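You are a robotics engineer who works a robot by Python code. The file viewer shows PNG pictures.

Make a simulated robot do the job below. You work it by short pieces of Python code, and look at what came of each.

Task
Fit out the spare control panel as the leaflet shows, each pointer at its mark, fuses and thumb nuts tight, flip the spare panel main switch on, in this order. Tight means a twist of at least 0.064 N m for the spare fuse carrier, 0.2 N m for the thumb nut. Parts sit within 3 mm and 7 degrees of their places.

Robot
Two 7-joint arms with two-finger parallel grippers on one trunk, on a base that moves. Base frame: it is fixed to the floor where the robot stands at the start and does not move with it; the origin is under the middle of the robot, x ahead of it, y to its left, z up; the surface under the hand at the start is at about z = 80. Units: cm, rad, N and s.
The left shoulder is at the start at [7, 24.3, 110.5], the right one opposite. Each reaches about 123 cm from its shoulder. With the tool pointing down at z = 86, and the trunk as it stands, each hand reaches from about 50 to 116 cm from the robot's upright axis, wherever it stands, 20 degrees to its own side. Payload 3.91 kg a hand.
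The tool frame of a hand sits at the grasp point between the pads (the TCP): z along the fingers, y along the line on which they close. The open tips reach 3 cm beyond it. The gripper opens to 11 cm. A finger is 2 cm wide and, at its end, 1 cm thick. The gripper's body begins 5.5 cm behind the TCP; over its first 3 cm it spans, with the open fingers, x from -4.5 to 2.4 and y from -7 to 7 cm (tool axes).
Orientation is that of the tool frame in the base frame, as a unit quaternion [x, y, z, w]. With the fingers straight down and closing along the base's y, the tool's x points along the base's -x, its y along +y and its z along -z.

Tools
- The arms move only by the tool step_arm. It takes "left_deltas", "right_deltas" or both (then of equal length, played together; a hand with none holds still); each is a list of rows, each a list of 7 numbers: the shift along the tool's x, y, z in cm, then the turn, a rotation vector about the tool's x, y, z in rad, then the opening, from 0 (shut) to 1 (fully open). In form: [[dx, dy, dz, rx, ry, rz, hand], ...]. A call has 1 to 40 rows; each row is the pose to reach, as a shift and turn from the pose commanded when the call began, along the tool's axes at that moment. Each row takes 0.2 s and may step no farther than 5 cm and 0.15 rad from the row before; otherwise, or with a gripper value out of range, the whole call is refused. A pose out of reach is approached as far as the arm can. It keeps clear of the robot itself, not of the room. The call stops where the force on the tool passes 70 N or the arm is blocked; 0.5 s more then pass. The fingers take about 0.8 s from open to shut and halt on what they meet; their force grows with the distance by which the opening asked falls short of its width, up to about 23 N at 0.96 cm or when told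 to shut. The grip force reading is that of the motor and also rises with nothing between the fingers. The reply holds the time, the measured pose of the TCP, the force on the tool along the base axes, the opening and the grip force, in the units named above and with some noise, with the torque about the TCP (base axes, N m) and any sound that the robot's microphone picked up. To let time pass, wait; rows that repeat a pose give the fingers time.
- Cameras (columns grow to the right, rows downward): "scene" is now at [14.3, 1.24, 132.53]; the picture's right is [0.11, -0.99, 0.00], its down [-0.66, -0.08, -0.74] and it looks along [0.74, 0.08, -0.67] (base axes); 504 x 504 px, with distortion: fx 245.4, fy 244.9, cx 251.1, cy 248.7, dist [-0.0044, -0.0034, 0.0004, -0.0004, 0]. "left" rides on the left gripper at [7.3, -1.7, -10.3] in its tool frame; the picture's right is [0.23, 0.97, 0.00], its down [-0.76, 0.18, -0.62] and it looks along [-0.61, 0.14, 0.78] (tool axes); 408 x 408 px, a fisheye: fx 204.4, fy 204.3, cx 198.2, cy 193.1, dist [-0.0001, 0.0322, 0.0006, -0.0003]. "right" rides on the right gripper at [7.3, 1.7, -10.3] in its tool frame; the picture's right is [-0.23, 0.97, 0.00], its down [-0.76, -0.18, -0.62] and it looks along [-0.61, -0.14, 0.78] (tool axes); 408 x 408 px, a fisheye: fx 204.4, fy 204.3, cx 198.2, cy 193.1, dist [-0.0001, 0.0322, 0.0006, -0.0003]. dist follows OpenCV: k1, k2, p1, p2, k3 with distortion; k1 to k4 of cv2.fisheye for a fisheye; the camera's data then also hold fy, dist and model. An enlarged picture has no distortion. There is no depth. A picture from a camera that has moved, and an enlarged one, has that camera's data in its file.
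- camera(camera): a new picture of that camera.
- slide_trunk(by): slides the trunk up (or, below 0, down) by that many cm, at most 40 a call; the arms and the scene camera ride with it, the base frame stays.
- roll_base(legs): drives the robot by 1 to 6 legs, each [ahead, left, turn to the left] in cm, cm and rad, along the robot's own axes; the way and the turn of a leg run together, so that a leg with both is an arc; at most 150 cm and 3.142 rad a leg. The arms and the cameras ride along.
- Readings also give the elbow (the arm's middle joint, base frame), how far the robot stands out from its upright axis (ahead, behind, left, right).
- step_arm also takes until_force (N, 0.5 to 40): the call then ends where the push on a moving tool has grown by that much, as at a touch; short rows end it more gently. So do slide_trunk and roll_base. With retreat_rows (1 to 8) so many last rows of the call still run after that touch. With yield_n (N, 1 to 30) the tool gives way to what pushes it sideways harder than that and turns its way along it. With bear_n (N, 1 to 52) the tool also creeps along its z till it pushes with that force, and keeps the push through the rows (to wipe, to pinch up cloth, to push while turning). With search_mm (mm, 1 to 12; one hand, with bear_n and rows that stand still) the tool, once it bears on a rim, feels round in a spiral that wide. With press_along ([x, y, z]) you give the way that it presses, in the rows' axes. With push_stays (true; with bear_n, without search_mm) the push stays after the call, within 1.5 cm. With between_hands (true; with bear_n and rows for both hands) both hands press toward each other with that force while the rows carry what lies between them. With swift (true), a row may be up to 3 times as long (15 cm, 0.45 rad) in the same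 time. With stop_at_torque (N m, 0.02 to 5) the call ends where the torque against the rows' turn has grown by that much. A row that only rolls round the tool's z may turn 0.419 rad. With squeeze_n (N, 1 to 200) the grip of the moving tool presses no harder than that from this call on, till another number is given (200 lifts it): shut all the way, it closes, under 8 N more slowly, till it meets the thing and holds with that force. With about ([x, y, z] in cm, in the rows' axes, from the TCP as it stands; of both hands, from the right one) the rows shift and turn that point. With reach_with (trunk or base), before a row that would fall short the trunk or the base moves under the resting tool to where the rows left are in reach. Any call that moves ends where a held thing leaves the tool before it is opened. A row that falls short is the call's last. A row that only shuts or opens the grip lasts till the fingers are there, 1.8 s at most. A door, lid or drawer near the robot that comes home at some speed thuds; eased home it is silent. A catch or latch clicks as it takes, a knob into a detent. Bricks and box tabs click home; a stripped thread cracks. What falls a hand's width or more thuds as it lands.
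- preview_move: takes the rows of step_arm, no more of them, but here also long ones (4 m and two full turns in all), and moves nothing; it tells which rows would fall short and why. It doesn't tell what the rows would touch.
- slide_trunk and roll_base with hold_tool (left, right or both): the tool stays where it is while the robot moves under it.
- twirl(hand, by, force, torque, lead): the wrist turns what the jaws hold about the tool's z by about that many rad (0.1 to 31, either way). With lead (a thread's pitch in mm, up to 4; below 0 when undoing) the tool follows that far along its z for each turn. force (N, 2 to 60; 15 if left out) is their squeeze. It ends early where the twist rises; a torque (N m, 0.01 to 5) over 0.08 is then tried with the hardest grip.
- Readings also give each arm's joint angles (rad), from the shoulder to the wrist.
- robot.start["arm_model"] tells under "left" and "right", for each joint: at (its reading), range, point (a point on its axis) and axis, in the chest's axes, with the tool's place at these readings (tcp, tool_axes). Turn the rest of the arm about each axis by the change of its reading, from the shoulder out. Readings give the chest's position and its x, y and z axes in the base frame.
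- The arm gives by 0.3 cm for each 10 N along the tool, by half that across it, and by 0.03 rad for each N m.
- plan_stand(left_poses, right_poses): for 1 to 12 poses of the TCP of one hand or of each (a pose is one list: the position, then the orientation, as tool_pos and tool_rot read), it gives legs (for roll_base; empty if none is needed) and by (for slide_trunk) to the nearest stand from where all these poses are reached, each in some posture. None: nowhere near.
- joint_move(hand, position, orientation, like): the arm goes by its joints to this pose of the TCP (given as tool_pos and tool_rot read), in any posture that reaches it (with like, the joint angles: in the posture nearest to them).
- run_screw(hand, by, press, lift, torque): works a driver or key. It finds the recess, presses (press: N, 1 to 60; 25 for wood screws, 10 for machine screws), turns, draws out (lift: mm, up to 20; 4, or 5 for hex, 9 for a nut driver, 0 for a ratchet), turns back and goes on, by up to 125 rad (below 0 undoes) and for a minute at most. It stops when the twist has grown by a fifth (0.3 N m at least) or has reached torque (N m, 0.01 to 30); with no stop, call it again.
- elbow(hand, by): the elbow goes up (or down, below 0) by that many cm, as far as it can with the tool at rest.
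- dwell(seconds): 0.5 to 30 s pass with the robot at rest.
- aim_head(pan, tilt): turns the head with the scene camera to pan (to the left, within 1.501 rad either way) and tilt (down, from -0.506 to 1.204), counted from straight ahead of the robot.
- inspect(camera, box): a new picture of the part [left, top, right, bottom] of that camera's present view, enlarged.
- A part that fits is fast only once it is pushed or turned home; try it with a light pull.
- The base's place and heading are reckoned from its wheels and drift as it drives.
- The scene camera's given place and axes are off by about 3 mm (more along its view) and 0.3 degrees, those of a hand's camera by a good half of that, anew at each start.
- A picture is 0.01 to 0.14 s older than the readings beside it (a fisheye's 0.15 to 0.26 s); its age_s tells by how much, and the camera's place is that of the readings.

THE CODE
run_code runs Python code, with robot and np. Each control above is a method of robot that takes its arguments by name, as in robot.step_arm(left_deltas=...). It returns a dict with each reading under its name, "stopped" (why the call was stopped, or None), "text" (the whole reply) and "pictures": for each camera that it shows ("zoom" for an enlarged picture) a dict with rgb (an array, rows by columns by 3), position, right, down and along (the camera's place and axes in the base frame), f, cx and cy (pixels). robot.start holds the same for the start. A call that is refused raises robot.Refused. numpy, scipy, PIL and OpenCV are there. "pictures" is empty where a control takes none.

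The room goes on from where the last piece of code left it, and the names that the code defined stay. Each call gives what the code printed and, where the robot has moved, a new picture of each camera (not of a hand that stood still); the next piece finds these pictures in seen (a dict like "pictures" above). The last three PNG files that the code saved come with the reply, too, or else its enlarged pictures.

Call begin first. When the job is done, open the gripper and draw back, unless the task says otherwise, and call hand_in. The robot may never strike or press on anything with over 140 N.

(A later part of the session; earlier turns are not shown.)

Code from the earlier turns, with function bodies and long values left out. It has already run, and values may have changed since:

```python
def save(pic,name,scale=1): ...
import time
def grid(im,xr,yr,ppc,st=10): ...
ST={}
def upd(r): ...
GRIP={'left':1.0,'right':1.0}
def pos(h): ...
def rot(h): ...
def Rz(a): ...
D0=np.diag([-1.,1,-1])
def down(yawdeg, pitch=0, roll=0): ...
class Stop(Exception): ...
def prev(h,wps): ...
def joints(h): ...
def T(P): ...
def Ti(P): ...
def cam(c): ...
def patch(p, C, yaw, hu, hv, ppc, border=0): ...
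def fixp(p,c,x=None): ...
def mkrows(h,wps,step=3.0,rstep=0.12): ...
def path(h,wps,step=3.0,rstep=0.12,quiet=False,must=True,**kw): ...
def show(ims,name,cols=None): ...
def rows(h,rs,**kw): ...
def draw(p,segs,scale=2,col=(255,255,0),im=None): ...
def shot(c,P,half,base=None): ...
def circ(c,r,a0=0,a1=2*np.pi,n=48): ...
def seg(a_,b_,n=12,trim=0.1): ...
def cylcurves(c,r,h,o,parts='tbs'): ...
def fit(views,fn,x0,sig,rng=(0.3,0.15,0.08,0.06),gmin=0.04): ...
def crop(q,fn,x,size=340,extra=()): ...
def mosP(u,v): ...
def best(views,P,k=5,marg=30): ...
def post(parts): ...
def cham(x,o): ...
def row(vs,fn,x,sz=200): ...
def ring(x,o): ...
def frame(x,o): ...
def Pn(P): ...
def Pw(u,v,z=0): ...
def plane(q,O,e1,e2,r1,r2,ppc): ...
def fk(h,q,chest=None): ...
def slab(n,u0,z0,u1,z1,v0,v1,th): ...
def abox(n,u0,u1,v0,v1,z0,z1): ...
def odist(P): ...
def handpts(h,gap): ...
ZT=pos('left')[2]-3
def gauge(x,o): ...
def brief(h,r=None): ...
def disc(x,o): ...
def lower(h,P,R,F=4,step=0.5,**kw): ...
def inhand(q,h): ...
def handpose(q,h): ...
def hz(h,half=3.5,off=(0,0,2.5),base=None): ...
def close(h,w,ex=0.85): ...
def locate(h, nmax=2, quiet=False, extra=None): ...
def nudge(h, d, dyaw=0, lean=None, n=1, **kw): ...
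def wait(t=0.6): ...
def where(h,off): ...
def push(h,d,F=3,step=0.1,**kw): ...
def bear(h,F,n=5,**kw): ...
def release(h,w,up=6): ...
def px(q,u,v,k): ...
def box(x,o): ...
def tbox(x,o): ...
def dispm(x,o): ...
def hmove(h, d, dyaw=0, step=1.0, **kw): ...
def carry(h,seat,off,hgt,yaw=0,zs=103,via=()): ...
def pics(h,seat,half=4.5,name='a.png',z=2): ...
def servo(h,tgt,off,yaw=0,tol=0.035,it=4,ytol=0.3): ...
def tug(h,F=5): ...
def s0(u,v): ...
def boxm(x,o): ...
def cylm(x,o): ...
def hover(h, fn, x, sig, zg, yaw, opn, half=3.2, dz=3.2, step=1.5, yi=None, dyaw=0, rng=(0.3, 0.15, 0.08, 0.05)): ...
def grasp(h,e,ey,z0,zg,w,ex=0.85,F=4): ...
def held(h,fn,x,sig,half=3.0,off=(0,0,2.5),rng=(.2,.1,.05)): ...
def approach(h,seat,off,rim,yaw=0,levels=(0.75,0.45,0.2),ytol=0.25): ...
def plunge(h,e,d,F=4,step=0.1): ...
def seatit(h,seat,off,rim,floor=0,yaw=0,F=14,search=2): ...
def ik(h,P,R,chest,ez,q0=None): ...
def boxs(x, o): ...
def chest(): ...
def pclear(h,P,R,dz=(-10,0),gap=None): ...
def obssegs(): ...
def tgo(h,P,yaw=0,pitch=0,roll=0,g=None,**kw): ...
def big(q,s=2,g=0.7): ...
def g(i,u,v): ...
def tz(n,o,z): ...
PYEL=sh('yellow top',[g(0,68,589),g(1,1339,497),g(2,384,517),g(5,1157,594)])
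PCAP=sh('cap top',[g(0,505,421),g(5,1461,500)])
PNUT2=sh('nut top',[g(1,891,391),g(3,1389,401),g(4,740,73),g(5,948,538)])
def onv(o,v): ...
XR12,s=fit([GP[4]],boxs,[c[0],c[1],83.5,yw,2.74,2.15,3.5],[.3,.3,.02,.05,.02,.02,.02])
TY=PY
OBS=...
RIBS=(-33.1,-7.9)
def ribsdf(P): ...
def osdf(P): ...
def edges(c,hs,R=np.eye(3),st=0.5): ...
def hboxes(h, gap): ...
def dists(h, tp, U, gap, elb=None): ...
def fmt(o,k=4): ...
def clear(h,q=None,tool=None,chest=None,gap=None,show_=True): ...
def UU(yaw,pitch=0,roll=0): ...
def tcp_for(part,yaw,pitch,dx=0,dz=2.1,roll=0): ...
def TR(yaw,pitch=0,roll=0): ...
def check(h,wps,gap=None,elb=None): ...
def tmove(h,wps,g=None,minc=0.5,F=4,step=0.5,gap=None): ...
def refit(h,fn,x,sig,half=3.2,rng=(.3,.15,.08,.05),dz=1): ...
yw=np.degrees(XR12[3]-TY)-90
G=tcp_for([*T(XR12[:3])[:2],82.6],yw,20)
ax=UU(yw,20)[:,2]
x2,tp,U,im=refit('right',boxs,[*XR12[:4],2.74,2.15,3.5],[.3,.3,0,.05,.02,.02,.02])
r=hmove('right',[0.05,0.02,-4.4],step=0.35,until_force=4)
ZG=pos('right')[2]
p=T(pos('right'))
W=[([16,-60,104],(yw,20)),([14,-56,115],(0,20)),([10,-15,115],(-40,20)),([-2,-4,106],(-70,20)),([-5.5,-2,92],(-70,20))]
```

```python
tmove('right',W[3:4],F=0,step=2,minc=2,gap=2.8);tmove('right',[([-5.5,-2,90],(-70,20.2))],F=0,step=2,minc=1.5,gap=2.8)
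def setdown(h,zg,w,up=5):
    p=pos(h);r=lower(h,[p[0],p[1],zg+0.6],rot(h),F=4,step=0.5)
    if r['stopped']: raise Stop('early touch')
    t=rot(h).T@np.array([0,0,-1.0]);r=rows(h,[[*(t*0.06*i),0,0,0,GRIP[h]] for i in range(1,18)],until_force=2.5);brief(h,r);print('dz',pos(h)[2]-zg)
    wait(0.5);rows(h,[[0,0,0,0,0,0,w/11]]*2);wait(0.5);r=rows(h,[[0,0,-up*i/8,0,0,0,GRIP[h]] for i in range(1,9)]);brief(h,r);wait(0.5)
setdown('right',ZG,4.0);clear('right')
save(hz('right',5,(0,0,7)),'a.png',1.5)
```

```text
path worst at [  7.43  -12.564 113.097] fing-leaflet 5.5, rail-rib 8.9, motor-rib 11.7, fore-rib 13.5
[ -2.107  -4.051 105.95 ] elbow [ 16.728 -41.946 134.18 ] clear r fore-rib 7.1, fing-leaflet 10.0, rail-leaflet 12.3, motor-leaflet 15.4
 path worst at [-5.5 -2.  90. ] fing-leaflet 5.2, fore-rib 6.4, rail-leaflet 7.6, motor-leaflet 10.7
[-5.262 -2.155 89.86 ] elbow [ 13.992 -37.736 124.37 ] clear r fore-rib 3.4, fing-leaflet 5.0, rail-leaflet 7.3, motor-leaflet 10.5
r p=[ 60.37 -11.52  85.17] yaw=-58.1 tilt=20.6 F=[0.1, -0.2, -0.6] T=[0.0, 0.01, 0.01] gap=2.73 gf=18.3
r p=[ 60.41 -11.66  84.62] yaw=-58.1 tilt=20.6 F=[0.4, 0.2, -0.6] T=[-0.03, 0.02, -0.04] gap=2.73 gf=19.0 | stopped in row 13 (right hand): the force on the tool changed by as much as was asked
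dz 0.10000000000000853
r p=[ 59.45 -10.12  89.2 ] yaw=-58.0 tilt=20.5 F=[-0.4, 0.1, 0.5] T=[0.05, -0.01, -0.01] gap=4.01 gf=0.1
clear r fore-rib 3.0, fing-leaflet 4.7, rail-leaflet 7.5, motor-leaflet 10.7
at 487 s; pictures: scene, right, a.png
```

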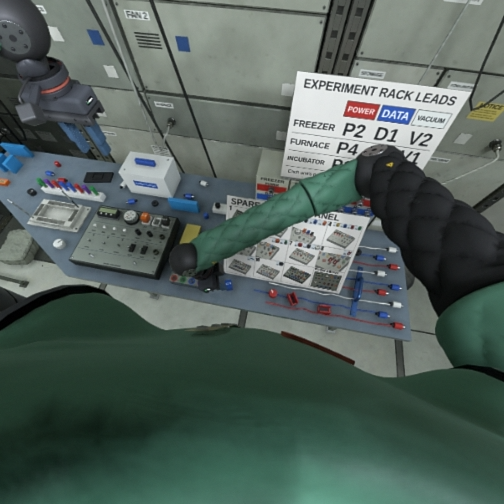

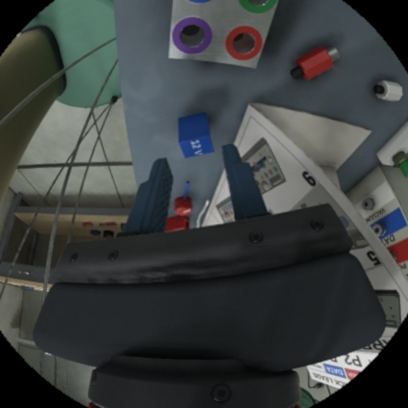

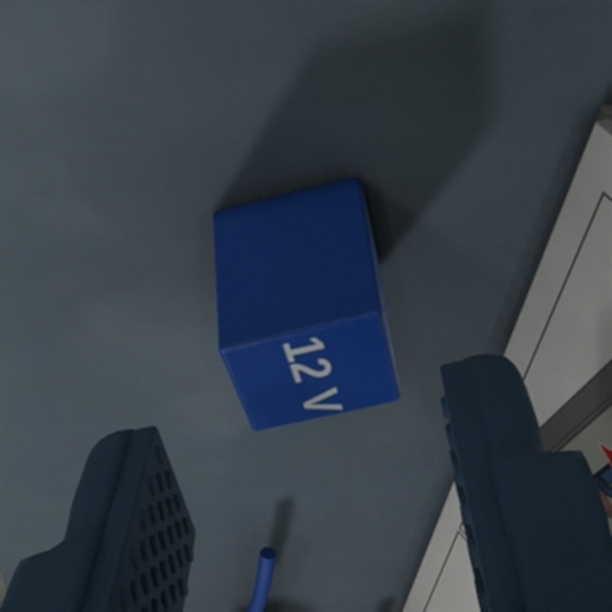

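```python
PR12=Ti([-5.3,-2.6,83.5])
tmove('right',[([-5,-2,104],(-60,10)),([8,-15,116],(-20,0)),([19,-53,116],(15,0))],F=0,step=2.5,minc=2,g=4.6/11)
tmove('right',[([19.5,-52,95],(15,0))],F=0,step=1.5,minc=2)
tmove('right',[([17.2,-48,86.6],(15,0))],F=4,step=0.6,minc=1.5)
XN,tp,U,im=refit('right',cylm,[*PNUT2[:2],ZT+1.3,1.45,1.3],[.3,.3,0,.1,.1],dz=0.5);save(im,'a.png');print(U.T@(XN[:3]-tp))
```

```text
path worst at [ 15.7 -41.6 116. ] fore-leaflet -6.9, fing-leaflet 6.7, rail-rib 8.5, neck-rib 10.5
Traceback (most recent call last):
  File "code68", line 3, in <module>
    tmove('right',[([-5,-2,104],(-60,10)),([8,-15,116],(-20,0)),([19,-53,116],(15,0))],F=0,step=2.5,minc=2,g=4.6/11)
    ~~~~~^^^^^^^^^^^^^^^^^^^^^^^^^^^^^^^^^^^^^^^^^^^^^^^^^^^^^^^^^^^^^^^^^^^^^^^^^^^^^^^^^^^^^^^^^^^^^^^^^^^^^^^^^^^
  File "code64", line 11, in tmove
    if check(h,W,gap if gap is not None else (None if g is None else g*11))<minc: raise Stop('path too tight')
                                                                                  ^^^^^^^^^^^^^^^^^^^^^^^^^^^^
Stop: path too tight
at 487 s; pictures: none, as the robot has not moved
```

```python
def swivel(h):
    pts,_,_=fk(h,ST[h+'_joint angles']);S_=pts[1];W_=pos(h)-19*rot(h)[:,2];E=np.array(ST[h+'_elbow']);a_=(W_-S_)/np.linalg.norm(W_-S_)
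    e1=np.array([0,0,1.])-a_*a_[2];e1/=np.linalg.norm(e1);e2=np.cross(a_,e1);d=E-S_
    return S_,np.linalg.norm(E-S_),np.linalg.norm(E-W_),np.arctan2(d@e2,d@e1)
def elbow_at(sw,W_,dphi=0):
    S_,L1,L2,ph=sw;d=np.linalg.norm(W_-S_);a_=(W_-S_)/d;x=(d*d+L1*L1-L2*L2)/(2*d);r_=np.sqrt(max(L1*L1-x*x,0))
    e1=np.array([0,0,1.])-a_*a_[2];e1/=np.linalg.norm(e1);e2=np.cross(a_,e1);ph+=dphi
    return S_+a_*x+r_*(np.cos(ph)*e1+np.sin(ph)*e2)
def check(h,wps,gap=None):
    gap=GRIP[h]*11 if gap is None else gap;sw=swivel(h);worst=None
    for p,R,g_ in mkrows(h,wps,1.0,0.08):
        o=dists(h,T(p),Rz(-TY)@R@D0,gap,T(elbow_at(sw,p-19*R[:,2])))
        if worst is None or o[0][0]<worst[0][0][0]: worst=(o,T(p))
    print(' path worst at',worst[1],fmt(worst[0]));return worst[0][0][0]
def tmove(h,wps,g=None,minc=0.5,F=4,step=0.5,gap=None):
    W=[(Ti(w[0]),TR(*w[1]),g) for w in wps]
    if check(h,W,gap if gap is not None else (None if g is None else g*11))<minc: raise Stop('path too tight')
    r=path(h,W,step=step,rstep=0.05 if F else 0.12,quiet=True,**({'until_force':F} if F else {}));wait(0.5)
    print(T(pos(h)),'elbow',T(ST[h+'_elbow']),'sw %.0f'%np.degrees(swivel(h)[3]),end=' ');clear(h);return r
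print(np.degrees(swivel('right')[3]))
tmove('right',[([-5,-2,104],(-60,10)),([8,-15,116],(-20,0))],F=0,step=2.5,minc=2,g=4.6/11)
tmove('right',[([19,-53,116],(15,0))],F=0,step=2.5,minc=2)
tmove('right',[([19.5,-52,95],(15,0))],F=0,step=1.5,minc=2)
tmove('right',[([17.2,-48,86.6],(15,0))],F=4,step=0.6,minc=1.5)
XN,tp,U,im=refit('right',cylm,[*PNUT2[:2],ZT+1.3,1.45,1.3],[.3,.3,0,.1,.1],dz=0.5);save(im,'a.png');print(U.T@(XN[:3]-tp))
```

```text
91.65071558193708
 path worst at [-5.841 -0.596 90.149] fore-rib 3.1, fing-leaflet 4.8, rail-leaflet 7.9, motor-leaflet 11.0
[  8.042 -15.047 115.97 ] elbow [ 13.373 -63.775 144.29 ] sw 83 clear r fing-leaflet 7.7, rail-rib 9.8, motor-rib 11.4, neck-rib 14.0
 path worst at [ 14.069 -35.921 115.987] fing-rib 4.7, fing-leaflet 6.7, neck-rib 7.7, rail-rib 8.5
[ 18.966 -52.981 116.12 ] elbow [-12.769 -89.949 147.19 ] sw 80 clear r fing-leaflet 10.8, motor-sign 12.0, fing-sign 12.4, rail-sign 13.1
 path worst at [ 19.5 -52.   95. ] motor-rack 4.9, rail-leaflet 5.6, rail-port58 5.8, motor-port48 5.9
[ 19.638 -51.886  94.98 ] elbow [ -6.86  -86.285 139.34 ] sw 72 clear r motor-rack 4.7, rail-leaflet 5.6, rail-port58 5.7, motor-port48 5.8
 path worst at [ 17.2 -48.   86.6] wrist-leaflet 2.3, rail-leaflet 3.4, fore-leaflet 3.6, neck-leaflet 4.3
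[ 17.122 -47.938  86.76 ] elbow [ -3.636 -82.993 134.99 ] sw 70 clear r wrist-leaflet 2.3, rail-leaflet 3.3, fore-leaflet 3.6, neck-leaflet 4.2
fit [ 92.035 -51.863  81.32    1.39    0.814] n=91/92 med=0.009 table [ 17.304 -48.072  81.32 ]
[ 0.043 -0.213 -5.335]
at 504 s; pictures: scene, right, a.png
```

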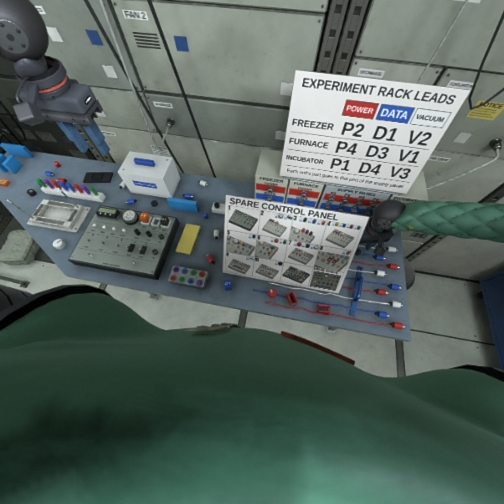

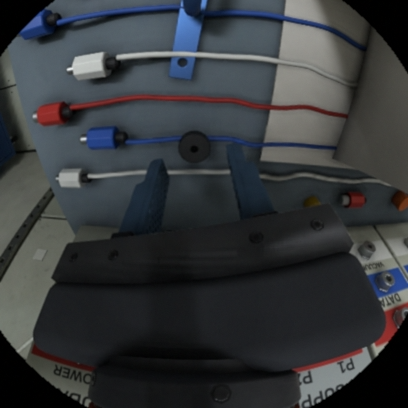

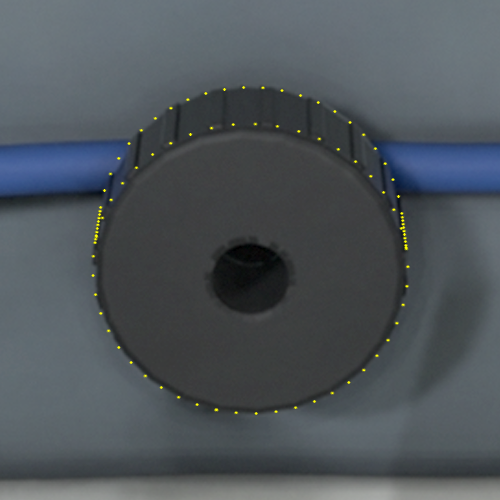

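```python
ZG=grasp('right',[0.04,-0.2],0,86.68,83.25,2.8,ex=0.6);clear('right')
p=T(pos('right'));tmove('right',[(p+[0.3,-0.3,3],(15,0)),([19.5,-53,93],(15,0))],gap=2.8,minc=1.5)
xh,im,q=held('right',cylm,[0,0,ZT+1.15-ZG,1.39,1.15],[.3,.3,0,.05,.1]);save(im,'a.png')
tmove('right',[([19,-54,116],(15,0)),([8,-20,116],(0,0))],F=0,step=2.5,minc=2,gap=2.8)
tmove('right',[([-3,-12,105],(0,0)),([-5,-11.5,92],(0,0))],F=0,step=2,minc=2,gap=2.8)
check('right',[(Ti([-5,-11.5,83.25]),TR(0))],2.8)
```

```text
r p=[ 91.99 -51.98  83.34] yaw=26.9 tilt=0.5 F=[-0.2, -0.7, 0.3] T=[-0.01, 0.01, 0.0] gap=2.53 gf=7.9
clear r wrist-leaflet 3.3, fore-leaflet 4.1, rail-leaflet 5.0, cam-leaflet 5.4
 path worst at [ 17.526 -48.475  86.34 ] wrist-leaflet 2.9, rail-leaflet 4.0, fore-leaflet 4.0, neck-leaflet 4.9
[ 19.461 -52.912  92.87 ] elbow [ -6.61  -86.267 138.74 ] sw 70 clear r rail-port58 4.8, motor-port48 4.9, fing-port58 6.7, neck-rack 6.9
held [ 0.225 -0.088 -2.14   1.396  0.959] n=43/92 med=0.005
 path worst at [ 12.889 -35.111 116.   ] fing-rib 4.7, neck-rib 8.6, rail-rib 8.7, motor-rib 9.0
[  8.276 -20.014 115.98 ] elbow [ 10.627 -68.672 146.48 ] sw 81 clear r fing-leaflet 8.3, rail-rib 12.5, motor-rib 13.7, fore-rib 15.7
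 path worst at [ -5.  -11.5  92. ] fing-leaflet 7.5, motor-leaflet 8.8, fore-rib 9.5, rail-leaflet 10.4
[ -4.845 -11.321  91.99 ] elbow [ 13.426 -54.759 128.13 ] sw 86 clear r fing-leaflet 7.3, motor-leaflet 8.6, fore-rib 9.7, rail-leaflet 10.2
 path worst at [ -5.   -11.5   83.25] fing-rib 3.6, fing-leaflet 3.6, motor-leaflet 4.5, rail-leaflet 6.1
at 526 s; pictures: scene, right, a.png
```

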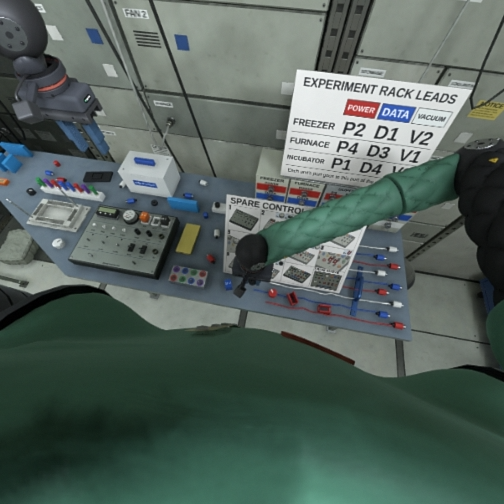

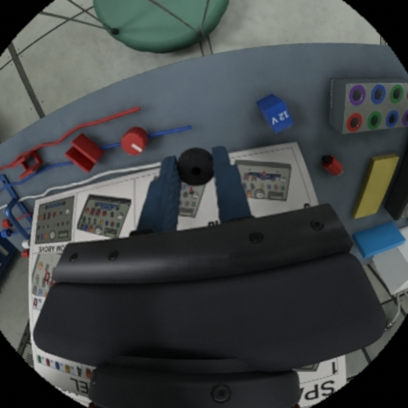

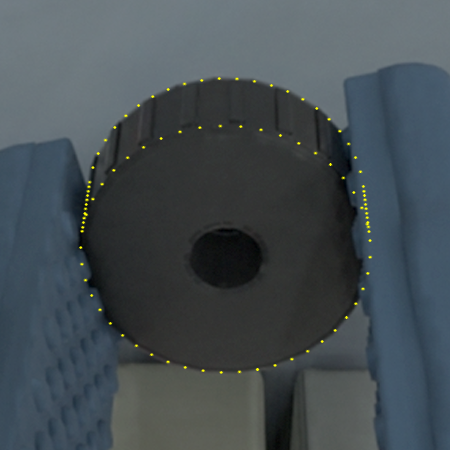

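```python
tmove('right',[([-5,-8.2,87],(0,0))],F=0,step=1.5,minc=2,gap=2.8)
setdown('right',ZG,3.8,6);PNUT2=Ti([-4.8,-8.2,81.2])
im=hz('right',6,(0,0,7))
tmove('right',[([-4,-9,105],(0,0)),([8,-20,118],(0,0))],F=0,step=2.5,minc=2)
b=ST['robot x, y, heading'];d=Rz(-b[2])@(Ti([-40,-45,0])-[b[0],b[1],0]);print(d,ST['stands out'])
r=upd(robot.roll_base(legs=[[float(d[0]),float(d[1]),0]]));brief('right',r);print(T([*ST['robot x, y, heading'][:2],0]),ST['robot x, y, heading'])
upd(robot.aim_head(pan=0.3,tilt=1.0))
tmove('right',[([25,-30,113],(0,0))],F=0,step=2,minc=2)
b_=fixp(cam('right'),'right');GP=[shot('right',Ti([24,-20,84]),11,b_),shot('right',Ti([24,-36,84]),11,b_)]
def model_segs():
    out=[]
    for n,c,hs,a_ in OBS:
        if n.startswith('port'): out.append([Ti(c+[-hs[0],1.05*np.cos(t),1.05*np.sin(t)]) for t in np.linspace(0,6.3,16)])
    for v in RIBS: out.append(seg(Ti([17.9,v,80.3]),Ti([11.7,v,101.2]),10,0))
    out+=[seg(Ti([29.15,-63.7,z]),Ti([29.15,-5.9,z]),20,0) for z in(80,100.9)]+[seg(Ti([14.7,-41.7,106.1]),Ti([14.7,.6,106.1]),30,0),seg(Ti([18.7,-41.6,80.2]),Ti([18.7,.6,80.2]),30,0)]
    out+=[circ(PYEL,.55),circ(PCAP,1.3)]
    return out
def dd(q,s=2):
    segs=[np.array(x) for x in model_segs()];segs=[x[((x-q['position'])@q['along'])>3] for x in segs]
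    return draw(q,[x for x in segs if len(x)>1],s,im=big(q,s))
save(im,'a.png');show([dd(q) for q in GP],'b.png')
```

```text
path worst at [-5.  -8.2 87. ] fing-leaflet 5.1, motor-leaflet 6.3, fore-rib 7.1, rail-leaflet 8.0
[-4.876 -8.237 86.93 ] elbow [ 13.176 -50.975 123.89 ] sw 88 clear r fing-leaflet 4.9, motor-leaflet 6.2, fore-rib 6.9, rail-leaflet 7.8
r p=[ 61.73 -17.34  83.93] yaw=12.1 tilt=0.4 F=[-0.7, -0.3, 0.0] T=[-0.02, 0.02, 0.02] gap=2.53 gf=7.8
r p=[ 61.99 -17.4   83.14] yaw=12.1 tilt=0.4 F=[-0.5, 2.0, 1.9] T=[-0.01, 0.0, 0.0] gap=2.53 gf=7.8 | stopped in row 14 (right hand): the force on the tool changed by as much as was asked
dz -0.1700000000000017
r p=[ 61.88 -17.46  89.11] yaw=12.2 tilt=0.4 F=[-0.6, 0.2, -0.4] T=[-0.01, -0.01, 0.0] gap=3.84 gf=0.1
 path worst at [-4.995 -8.2   90.094] fing-leaflet 6.5, motor-leaflet 7.9, fore-rib 8.0, rail-leaflet 9.5
[  7.95  -19.863 118.12 ] elbow [ 10.375 -68.945 146.39 ] sw 82 clear r fing-leaflet 10.3, rail-rib 13.6, motor-rib 14.5, fore-rib 16.8
[  3.131 -28.211   0.   ] [62.4, 27.0, 86.7, 60.2]
r p=[ 85.67 -53.15 118.1 ] yaw=11.8 tilt=0.2 F=[0.4, -0.3, 0.0] T=[0.01, 0.0, 0.02] gap=3.84 gf=0.0
[-40.063 -44.708   0.   ] [35.22, -60.48, 0.199]
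 path worst at [ 25. -30. 113.] motor-sign 5.6, fing-sign 6.7, rail-sign 7.5, neck-sign 7.9
[ 24.949 -30.084 113.05 ] elbow [ 19.732 -79.579 142.32 ] sw 84 clear r motor-sign 5.6, fing-sign 6.7, rail-sign 7.5, neck-sign 7.9
at 548 s; pictures: scene, right, left, a.png, b.png
```

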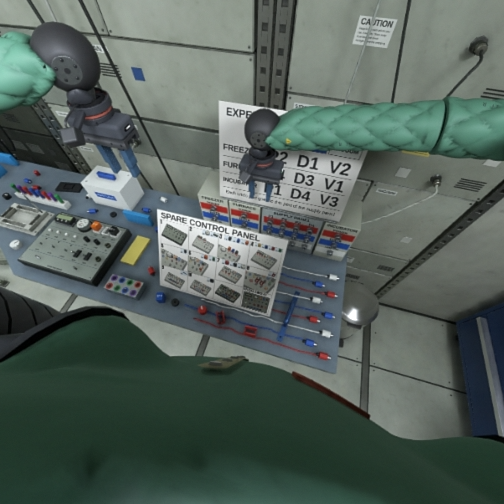

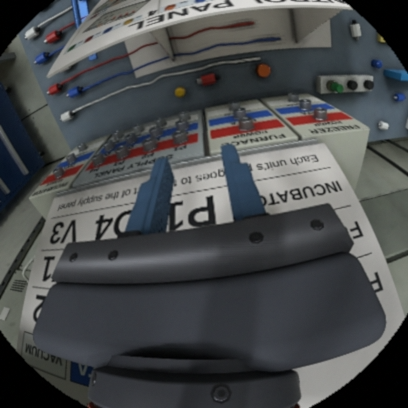

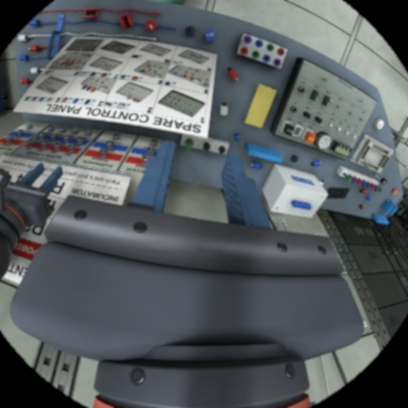

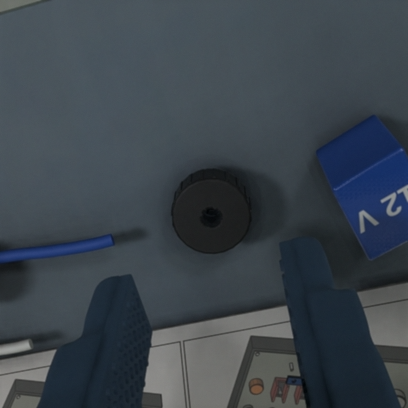

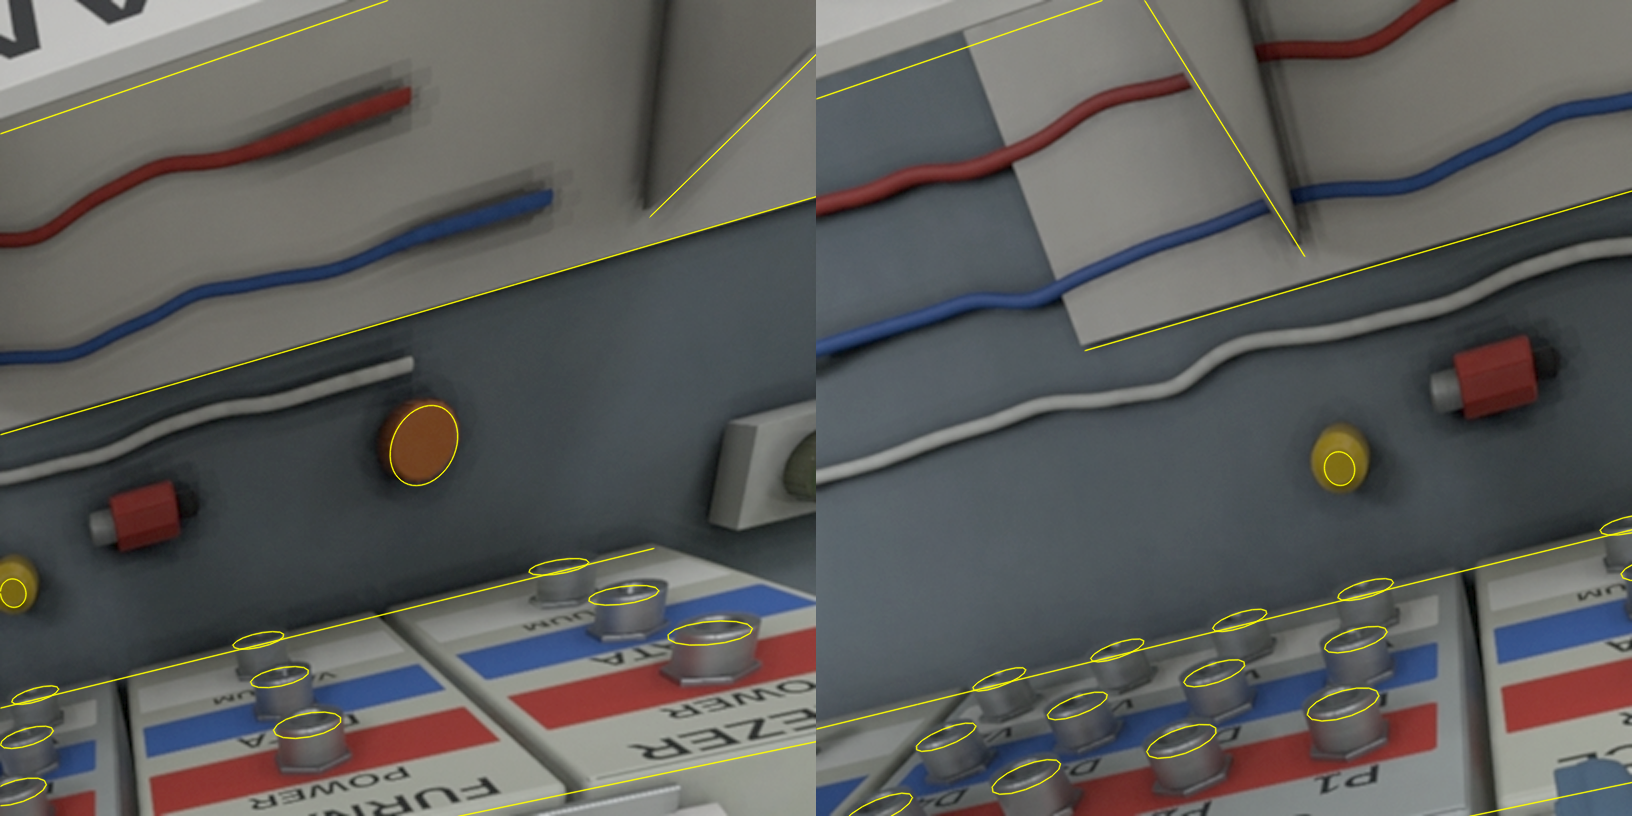

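```python
from scipy.optimize import minimize
def cl(h,tp,yw,pt,gap,sw):
    U=UU(yw,pt);return dists(h,np.array(tp,float),U,gap,T(elbow_at(sw,Ti(np.array(tp)+19*U[:,2]))))
def soft(o,k=3): d=np.array([x[0] for x in o]);return -np.log(np.exp(-k*np.minimum(d,5)).sum())/k
def plan_gap(h,P,gap,sw,yws,pts_,dx=0.3,top=108):
    res_=[]
    for yw in yws:
        for p in pts_:
            tp=tcp_for(P,yw,p,dx);o=cl(h,tp,yw,p,gap,sw);res_.append((soft(o),yw,p))
    _,yw,p=max(res_);tp=tcp_for(P,yw,p,dx);W=[(tp,(yw,p))];print('grasp',tp,yw,p,fmt(cl(h,tp,yw,p,gap,sw)))
    while tp[2]<top:
        low=tp[2]-W[0][0][2]<2.2;dz=1.25 if low else 2.0;f=np.array([np.cos(np.radians(yw)),np.sin(np.radians(yw)),0])
        def pose(x):
            if low: return tp+f*x[0]+[0,0,dz],yw,p+6*x[3]
            return tp+[x[0],x[1],dz],yw+10*x[2],p+6*x[3]
        cost=lambda x:-soft(cl(h,*pose(x),gap,sw))+0.12*(x**2).sum()
        s=minimize(cost,np.zeros(4),method='Powell',bounds=[(-1.2,1.2)]*4,options={'xtol':0.05,'ftol':0.005,'maxfev':130})
        tp,yw,p=pose(s.x);W.append((tp,(round(yw,1),round(p,1))));print(tp,W[-1][1],fmt(cl(h,tp,yw,p,gap,sw),3))
    return W[::-1]
sw=swivel('right');t0=time.time()
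WY=plan_gap('right',[*T(PYEL)[:2],81.3],3.0,sw,range(-60,-19,5),range(8,23,2));print(time.time()-t0)
```

```text
grasp [ 23.593 -33.062  83.292] -45 12 fore-leaflet 0.6, motor-port33 0.6, rail-rack 0.7, rail-port33 1.1
[ 22.826 -32.296  84.542] (-45, np.float64(8.9)) fore-leaflet 1.0, motor-port33 1.2, rail-rack 1.3
[ 22.342 -31.811  85.792] (-45, np.float64(5.7)) rail-rack 1.5, fore-leaflet 1.5, motor-port33 1.6
[ 21.92  -31.613  87.792] (np.float64(-47.5), np.float64(3.9)) rail-rib 1.7, motor-port33 1.8, wrist-leaflet 1.9
[ 21.596 -31.369  89.792] (np.float64(-50.0), np.float64(3.4)) rail-rack 1.9, motor-port33 2.1, wrist-leaflet 2.2
[ 21.47  -31.057  91.792] (np.float64(-58.3), np.float64(5.3)) rail-rack 1.9, arm-leaflet 2.4, neck-leaflet 2.5
[ 21.989 -31.025  93.792] (np.float64(-58.1), np.float64(5.3)) rail-rack 1.4, cam-leaflet 2.5, arm-leaflet 2.9
[ 22.364 -30.995  95.792] (np.float64(-59.1), np.float64(5.3)) rail-leaflet 1.2, cam-leaflet 2.6, fing-port33 2.9
[ 23.14  -30.628  97.792] (np.float64(-51.8), np.float64(3.0)) rail-sign 2.3, fing-rack 3.0, fing-port33 3.0
[ 23.168 -30.416  99.792] (np.float64(-41.9), np.float64(0.4)) rail-leaflet 2.9, fing-rack 3.2, fing-port33 3.6
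[ 23.034 -30.408 101.792] (np.float64(-29.9), np.float64(-2.4)) fing-rack 3.8, rail-leaflet 3.8, motor-sign 4.1
[ 22.467 -30.408 103.792] (np.float64(-25.1), np.float64(-3.7)) fing-rack 4.6, rail-leaflet 4.8, motor-sign 5.0
[ 22.467 -30.408 105.792] (np.float64(-25.1), np.float64(-3.7)) fing-rack 5.0, motor-sign 5.5, fing-leaflet 5.6
[ 22.467 -30.408 107.792] (np.float64(-25.1), np.float64(-3.7)) fing-leaflet 5.4, motor-sign 6.0, fing-rack 6.0
[ 22.467 -30.408 109.792] (np.float64(-25.1), np.float64(-3.7)) fing-leaflet 5.4, motor-sign 6.5, rail-sign 6.7
11.346180438995361
at 548 s; pictures: none, as the robot has not moved
```

```python
for tp,p in(([23.2,-33.45,83.3],9),([23.0,-33.5,83.3],8),([23.1,-33.5,83.3],10)): print(fmt(cl('right',tp,-45,p,3.8,sw)),UU(-45,p).T@(np.array([*T(PYEL)[:2],81.3])-tp))
tmove('right',[([23.0,-30.5,106],(-45,0))],g=3.8/11,F=0,step=1.5,minc=2)
tmove('right',[([23.1,-30.5,99],(-45,0)),([22.7,-30.7,96],(-47,0.5))],F=3,minc=1.2)
tmove('right',[([22.0,-31,93],(-50,2)),([21.5,-31.4,90],(-50,3))],F=3,minc=1.2)
tmove('right',[([21.7,-31.9,86.8],(-45,4))],F=3,minc=1.2)
def lensm(x,o):
    c=np.array(x[:3]);return [circ(c,x[5],n=24)]+cylcurves(c-[0,0,x[6]],x[3],x[4]-x[6],o,'bs')
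XY,tp,U,im=refit('right',lensm,[*PYEL[:2],82.2,.92,2.2,.55,.4],[.3,.3,0,.05,.1,.1,0]);save(im,'a.png');print(T(tp),U.T@(XY[:3]-tp))
```

```text
motor-port33 0.8, rail-port33 0.8, fore-leaflet 0.9, fing-port33 1.5 [ 0.412  0.552 -2.09 ]
rail-port33 0.8, fore-leaflet 0.9, motor-port33 1.0, fing-port33 1.7 [ 0.553  0.729 -2.097]
fore-leaflet 0.6, rail-port33 1.0, motor-port33 1.0, fing-port33 1.6 [ 0.41   0.658 -2.103]
 path worst at [ 23.  -30.5 106. ] fing-rack 3.7, rail-sign 4.5, fing-leaflet 5.2, motor-sign 5.8
[ 22.897 -30.456 105.97 ] elbow [ 19.144 -79.311 137.15 ] sw 86 clear r fing-rack 3.8, rail-sign 4.7, fing-leaflet 5.1, motor-sign 6.0
 path worst at [ 22.7 -30.7  96. ] rail-rack 0.9, cam-leaflet 2.1, motor-rack 2.4, fing-rack 3.3
Traceback (most recent call last):
  File "code73", line 4, in <module>
    tmove('right',[([23.1,-30.5,99],(-45,0)),([22.7,-30.7,96],(-47,0.5))],F=3,minc=1.2)
    ~~~~~^^^^^^^^^^^^^^^^^^^^^^^^^^^^^^^^^^^^^^^^^^^^^^^^^^^^^^^^^^^^^^^^^^^^^^^^^^^^^^
  File "code69", line 18, in tmove
    if check(h,W,gap if gap is not None else (None if g is None else g*11))<minc: raise Stop('path too tight')
                                                                                  ^^^^^^^^^^^^^^^^^^^^^^^^^^^^
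Stop: path too tight
at 551 s; pictures: scene, right
```

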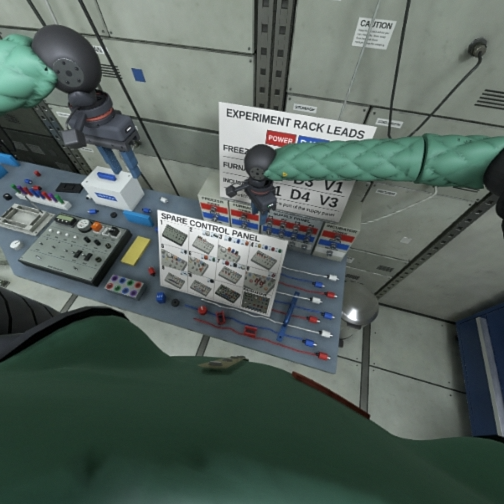

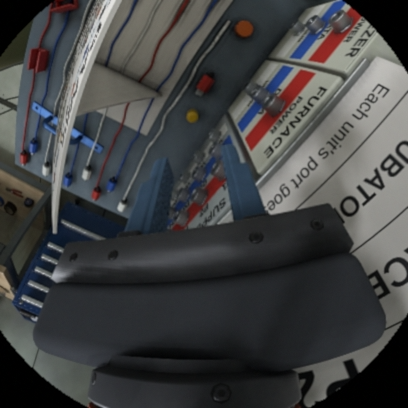

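```python
sw=swivel('right');WD=[]
for z,v in((101,-30.5),(98.5,-30.5),(97,-30.6),(95.5,-30.7),(94,-30.9),(92,-31.1),(90,-31.4)):
    b=max((soft(cl('right',[u,v,z],-50,p,3.8,sw),5)-0.03*abs(p-2),u,p) for u in np.arange(21,23.6,.2) for p in(0,2,4));WD.append(([b[1],v,z],(-50,b[2])));print(WD[-1],fmt(cl('right',WD[-1][0],-50,b[2],3.8,sw),3))
tmove('right',WD[:4],F=3,minc=1.1)
tmove('right',WD[4:],F=3,minc=1.1)
tmove('right',[([21.7,-31.9,86.8],(-45,4))],F=3,minc=1.1)
def lensm(x,o):
    c=np.array(x[:3]);return [circ(c,x[5],n=24)]+cylcurves(c-[0,0,x[6]],x[3],x[4]-x[6],o,'bs')
XY,tp,U,im=refit('right',lensm,[*PYEL[:2],82.2,.92,2.2,.55,.4],[.3,.3,0,.05,.1,.1,0]);save(im,'a.png');print(T(tp),U.T@(XY[:3]-tp))
```

```text
([np.float64(23.199999999999992), -30.5, 101], (-50, 0)) rail-leaflet 2.7, fing-rack 2.7, fing-port33 3.5
([np.float64(22.999999999999993), -30.5, 98.5], (-50, 0)) rail-sign 2.4, fing-rack 2.9, fing-port33 3.4
([np.float64(22.599999999999994), -30.6, 97], (-50, 2)) rail-rack 1.8, cam-leaflet 2.6, motor-rack 3.2
([np.float64(21.999999999999996), -30.7, 95.5], (-50, 0)) rail-rack 1.3, cam-leaflet 1.7, arm-leaflet 2.8
([np.float64(21.999999999999996), -30.9, 94], (-50, 2)) cam-leaflet 1.3, rail-rack 1.4, arm-leaflet 2.3
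([np.float64(21.599999999999998), -31.1, 92], (-50, 2)) rail-rack 1.8, arm-leaflet 1.9, cam-leaflet 1.9
([np.float64(21.4), -31.4, 90], (-50, 2)) rail-rib 1.9, fing-rib 2.2, motor-port33 2.2
 path worst at [ 22.  -30.7  95.5] rail-rack 1.3, cam-leaflet 1.7, arm-leaflet 2.8, motor-rack 3.0
[ 22.253 -30.647  95.49 ] elbow [ 18.131 -78.258 131.37 ] sw 86 clear r rail-rack 1.0, cam-leaflet 2.1, motor-rack 2.7, arm-leaflet 3.1
 path worst at [ 22.127 -30.773  94.745] rail-rack 1.2, cam-leaflet 1.4, arm-leaflet 2.7, motor-rack 2.9
[ 21.295 -31.404  90.03 ] elbow [ 17.641 -77.193 128.54 ] sw 85 clear r rail-rib 1.8, fing-rib 2.1, wrist-leaflet 2.3, arm-leaflet 2.3
 path worst at [ 21.7 -31.9  86.8] rail-rib 1.4, fore-leaflet 1.5, wrist-leaflet 1.6, fing-rib 1.8
[ 21.615 -31.922  86.67 ] elbow [ 17.1   -76.659 127.49 ] sw 84 clear r rail-rib 1.3, fore-leaflet 1.5, wrist-leaflet 1.6, fing-rib 1.7
fit [ 95.734 -36.429  82.2     1.016   2.392   0.609   0.4  ] n=68/68 med=0.005 table [ 24.126 -33.742  82.2  ]
[ 21.688 -32.017  86.755] [ 2.642  0.531 -4.734]
at 563 s; pictures: scene, right, a.png
```

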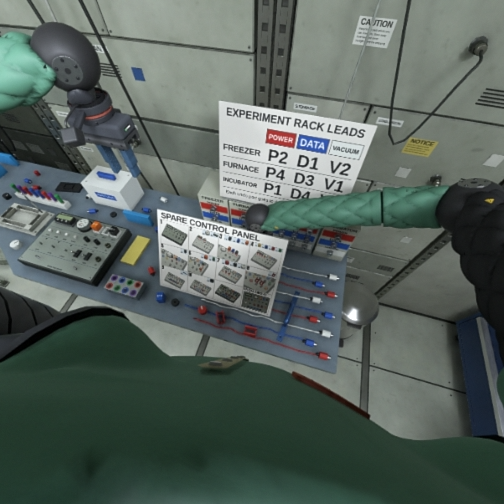

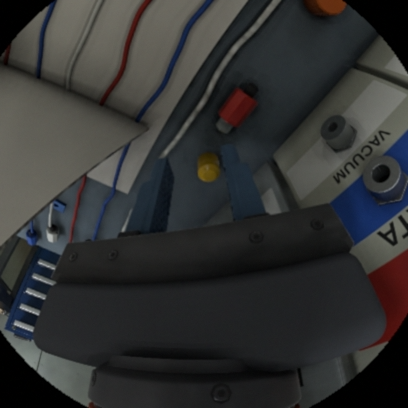

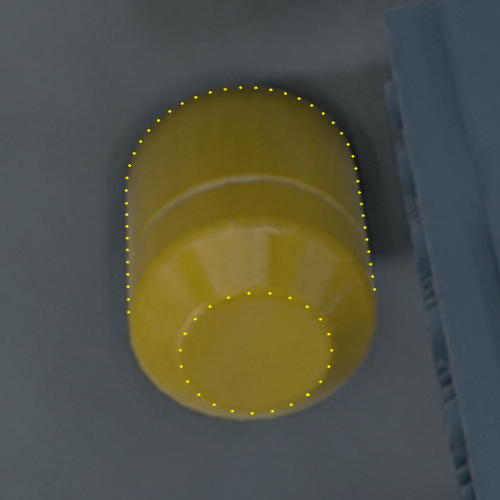

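```python
tmove('right',[([22.35,-32.55,85.1],(-45,6))],F=3,minc=0.8,step=0.3)
XY,tp,U,im=refit('right',lensm,[*XY[:2],82.4,1.0,2.4,.6,.4],[.3,.3,0,.05,.1,.1,0]);print(T(tp),U.T@(XY[:3]-tp))
L=T(XY[:3]);dlt=T(pos('right'))-T(tp);tgt=np.array([L[0],L[1],81.35])-UU(-45,9)@[0.4,0.42,-2.1];print(tgt,dlt)
tmove('right',[(tgt+[dlt[0],dlt[1],0],(-45,9))],F=3,minc=0.55,step=0.25)
q=hz('right',3.5);tp,U=handpose(q,'right');x2,s=fit([q],lensm,XY,[.3,.3,0,.05,.1,.1,0]);print(U.T@(np.array([x2[0],x2[1],81.35])-tp))
show([im,crop(q,lensm,x2,500)],'a.png')
```

```text
path worst at [ 22.35 -32.55  85.1 ] fore-leaflet 1.3, motor-port33 1.4, rail-rack 1.6, rail-port33 1.8
[ 22.444 -32.496  85.23 ] elbow [ 17.57  -76.084 127.02 ] sw 83 clear r motor-port33 1.3, rail-rack 1.5, fore-leaflet 1.5, rail-port33 1.8
fit [ 95.565 -36.175  82.4     1.006   2.402   0.602   0.4  ] n=68/68 med=0.004 table [ 24.013 -33.458  82.4  ]
[ 22.395 -32.375  85.206] [ 1.599  0.377 -2.994]
[ 23.204 -33.244  83.362] [ 0.049 -0.121  0.024]
 path worst at [ 23.253 -33.365  83.362] motor-port33 0.8, rail-rack 0.9, rail-port33 0.9, fore-leaflet 1.1
[ 23.154 -33.434  83.25 ] elbow [ 17.116 -75.282 126.55 ] sw 81 clear r motor-port33 0.9, rail-port33 0.9, fore-leaflet 1.0, fing-port33 1.6
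[ 0.378  0.484 -2.116]
at 568 s; pictures: scene, right, a.png
```

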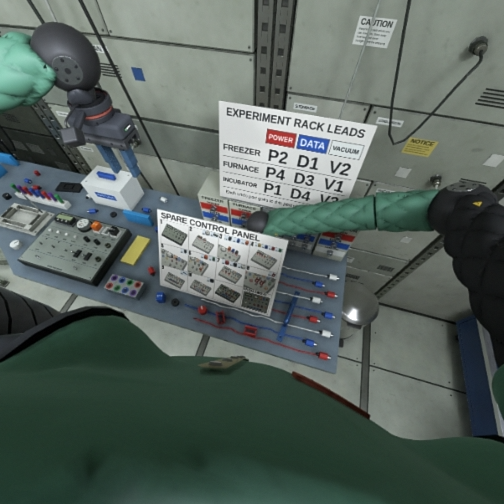

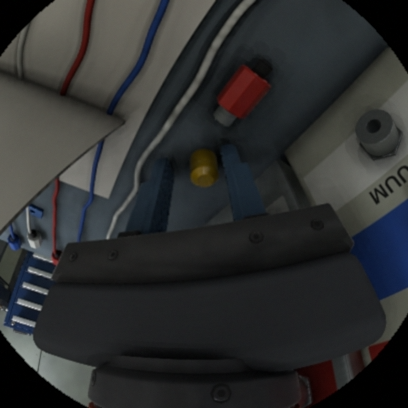

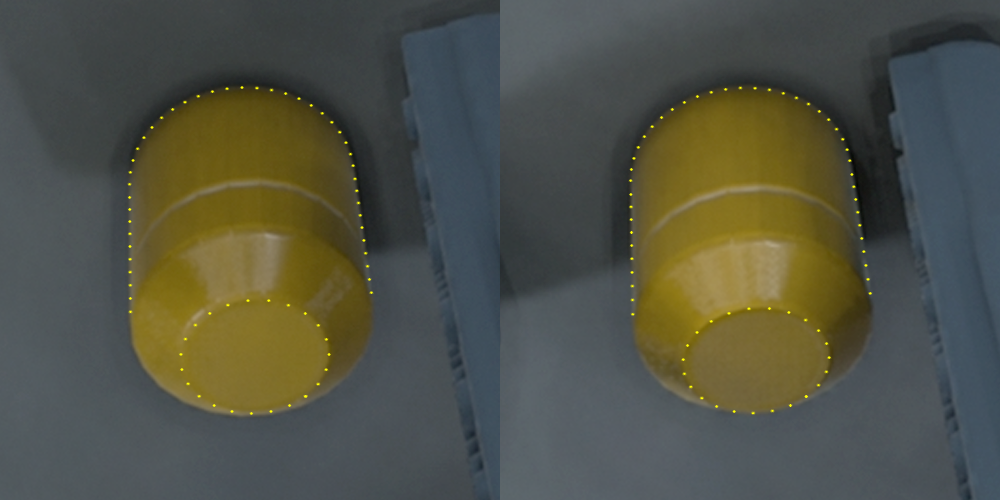

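```python
r=rows('right',[[0,0,0,0,0,0,w/11] for w in(3.4,3.0,2.6,2.2,1.8,1.4,1.4)]);wait(0.5);brief('right',r);ZG=pos('right')[2];clear('right')
i1=hz('right',3)
if not 1.7<ST['right_finger_gap']<2.1: raise Stop('grip')
tmove('right',[([22.9,-33.1,84.2],(-45,8)),([22.3,-32.5,85.3],(-45,6)),([21.75,-31.9,87],(-45,4))],F=3,minc=0.55,step=0.4,gap=2)
tmove('right',WD[::-1][:3],F=3,minc=1.0,gap=2)
tmove('right',WD[::-1][3:],F=3,minc=1.0,gap=2)
tmove('right',[([22.5,-30.5,108],(-45,0)),([20,-30,116],(-30,9))],F=0,step=1.5,minc=2,gap=2)
i2=hz('right',3);show([big(i1,1.3),big(i2,1.3)],'a.png')
prev('right',[(Ti([6,-20,116]),TR(0,9)),(Ti([-3,-13.3,105]),TR(0,9)),(Ti([-5.5,-13.3,83.3]),TR(0,9))])
check('right',[(Ti([6,-20,116]),TR(0,9)),(Ti([-3,-13.3,105]),TR(0,9)),(Ti([-5.5,-13.3,83.3]),TR(0,9))],2)
```

```text
r p=[ 94.68 -36.29  83.22] yaw=-33.1 tilt=9.5 F=[-0.2, 0.3, 1.6] T=[0.0, 0.01, -0.01] gap=1.91 gf=11.3
clear r motor-port33 0.9, fore-leaflet 0.9, rail-port33 1.0, fing-port33 2.2
 path worst at [ 23.012 -33.243  83.71 ] motor-port33 1.0, rail-rack 1.1, fore-leaflet 1.1, rail-port33 1.2
[ 22.018 -31.946  87.14 ] elbow [ 17.551 -76.653 127.4  ] sw 84 clear r motor-port33 1.7, rail-rack 1.7, wrist-leaflet 1.9, fore-leaflet 1.9
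 path worst at [ 22.  -30.9  94. ] cam-leaflet 1.3, rail-rack 1.4, arm-leaflet 2.3, motor-rack 3.1
[ 21.997 -30.797  93.96 ] elbow [ 18.083 -77.808 131.02 ] sw 85 clear r cam-leaflet 1.3, rail-rack 1.5, arm-leaflet 2.3, motor-rack 3.1
 path worst at [ 21.998 -30.748  94.73 ] cam-leaflet 1.2, rail-rack 1.4, arm-leaflet 2.5, motor-rack 3.0
[ 23.12  -30.657 100.97 ] elbow [ 18.822 -79.049 134.63 ] sw 85 clear r rail-leaflet 2.6, fing-port33 3.5, motor-sign 4.6, cam-leaflet 5.8
 path worst at [ 23.043 -30.637 101.849] rail-leaflet 2.8, fing-rack 3.6, fing-port33 4.0, motor-sign 4.9
[ 20.088 -29.962 116.03 ] elbow [ 20.319 -77.772 145.43 ] sw 81 clear r fing-leaflet 7.8, rail-rib 8.3, neck-rib 11.0, fore-rib 11.2
every row is in reach
 path worst at [ -5.5 -13.3  83.3] fing-leaflet 3.7, motor-leaflet 6.1, rail-leaflet 7.5, fore-rib 7.7
at 585 s; pictures: scene, right, a.png
```

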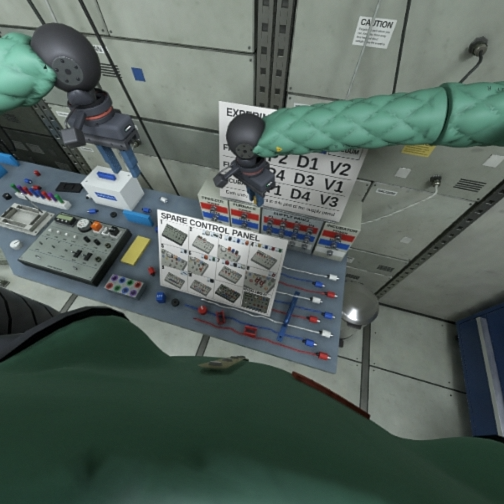

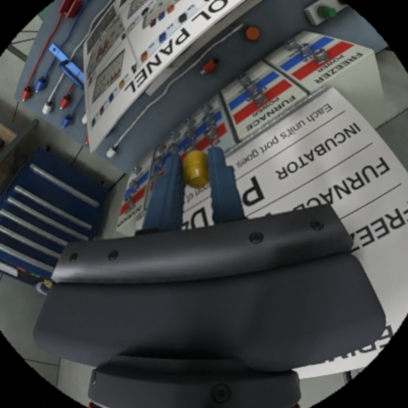

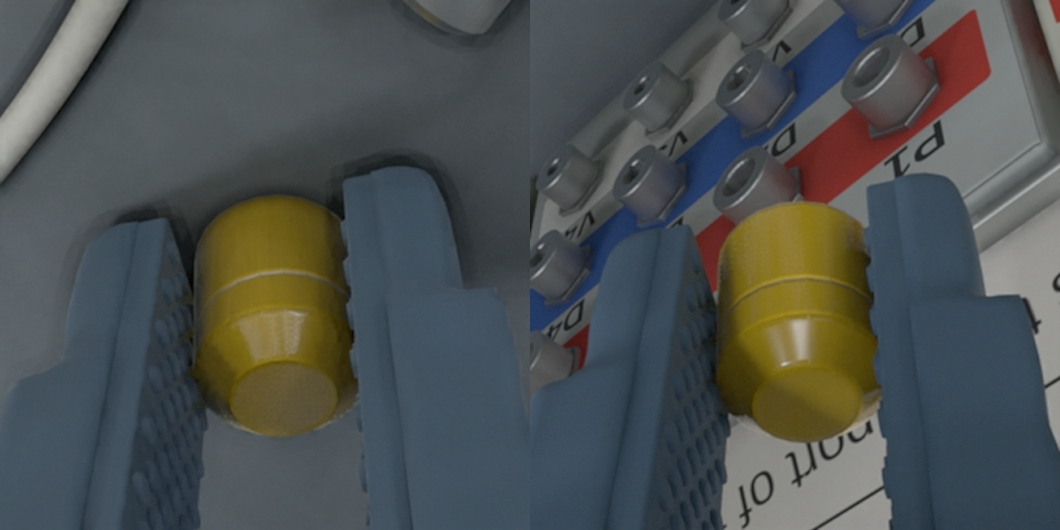

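```python
tmove('right',[([6,-20,116],(0,9.3)),([-3,-13,105],(0,9.3))],F=0,step=2,minc=2,gap=2)
tmove('right',[([-6.5,-13,89],(0,9.3))],F=0,step=1.5,minc=2,gap=2)
q=shot('right',Ti([-5,-13,81]),9);im,_=patch(q,Ti([-5,-13,81.2]),TY,7,10,40);save(grid(im,(-12,2),(-23,-3),40,2),'a.png')
```

```text
path worst at [ 14.609 -26.088 116.018] fing-leaflet 6.6, rail-rib 8.4, neck-rib 10.4, motor-rib 10.6
[ -3.182 -12.972 105.08 ] elbow [ 18.659 -54.428 137.29 ] sw 84 clear r fing-leaflet 12.0, fore-rib 12.3, motor-leaflet 14.7, rail-leaflet 16.1
 path worst at [ -6.5 -13.   89. ] fing-leaflet 7.0, fore-rib 9.0, motor-leaflet 9.8, rail-leaflet 11.2
[ -6.378 -13.101  89.21 ] elbow [ 14.065 -54.496 123.25 ] sw 93 clear r fing-leaflet 7.0, fore-leaflet 8.4, motor-leaflet 9.8, rail-leaflet 11.2
at 593 s; pictures: scene, right, a.png
```

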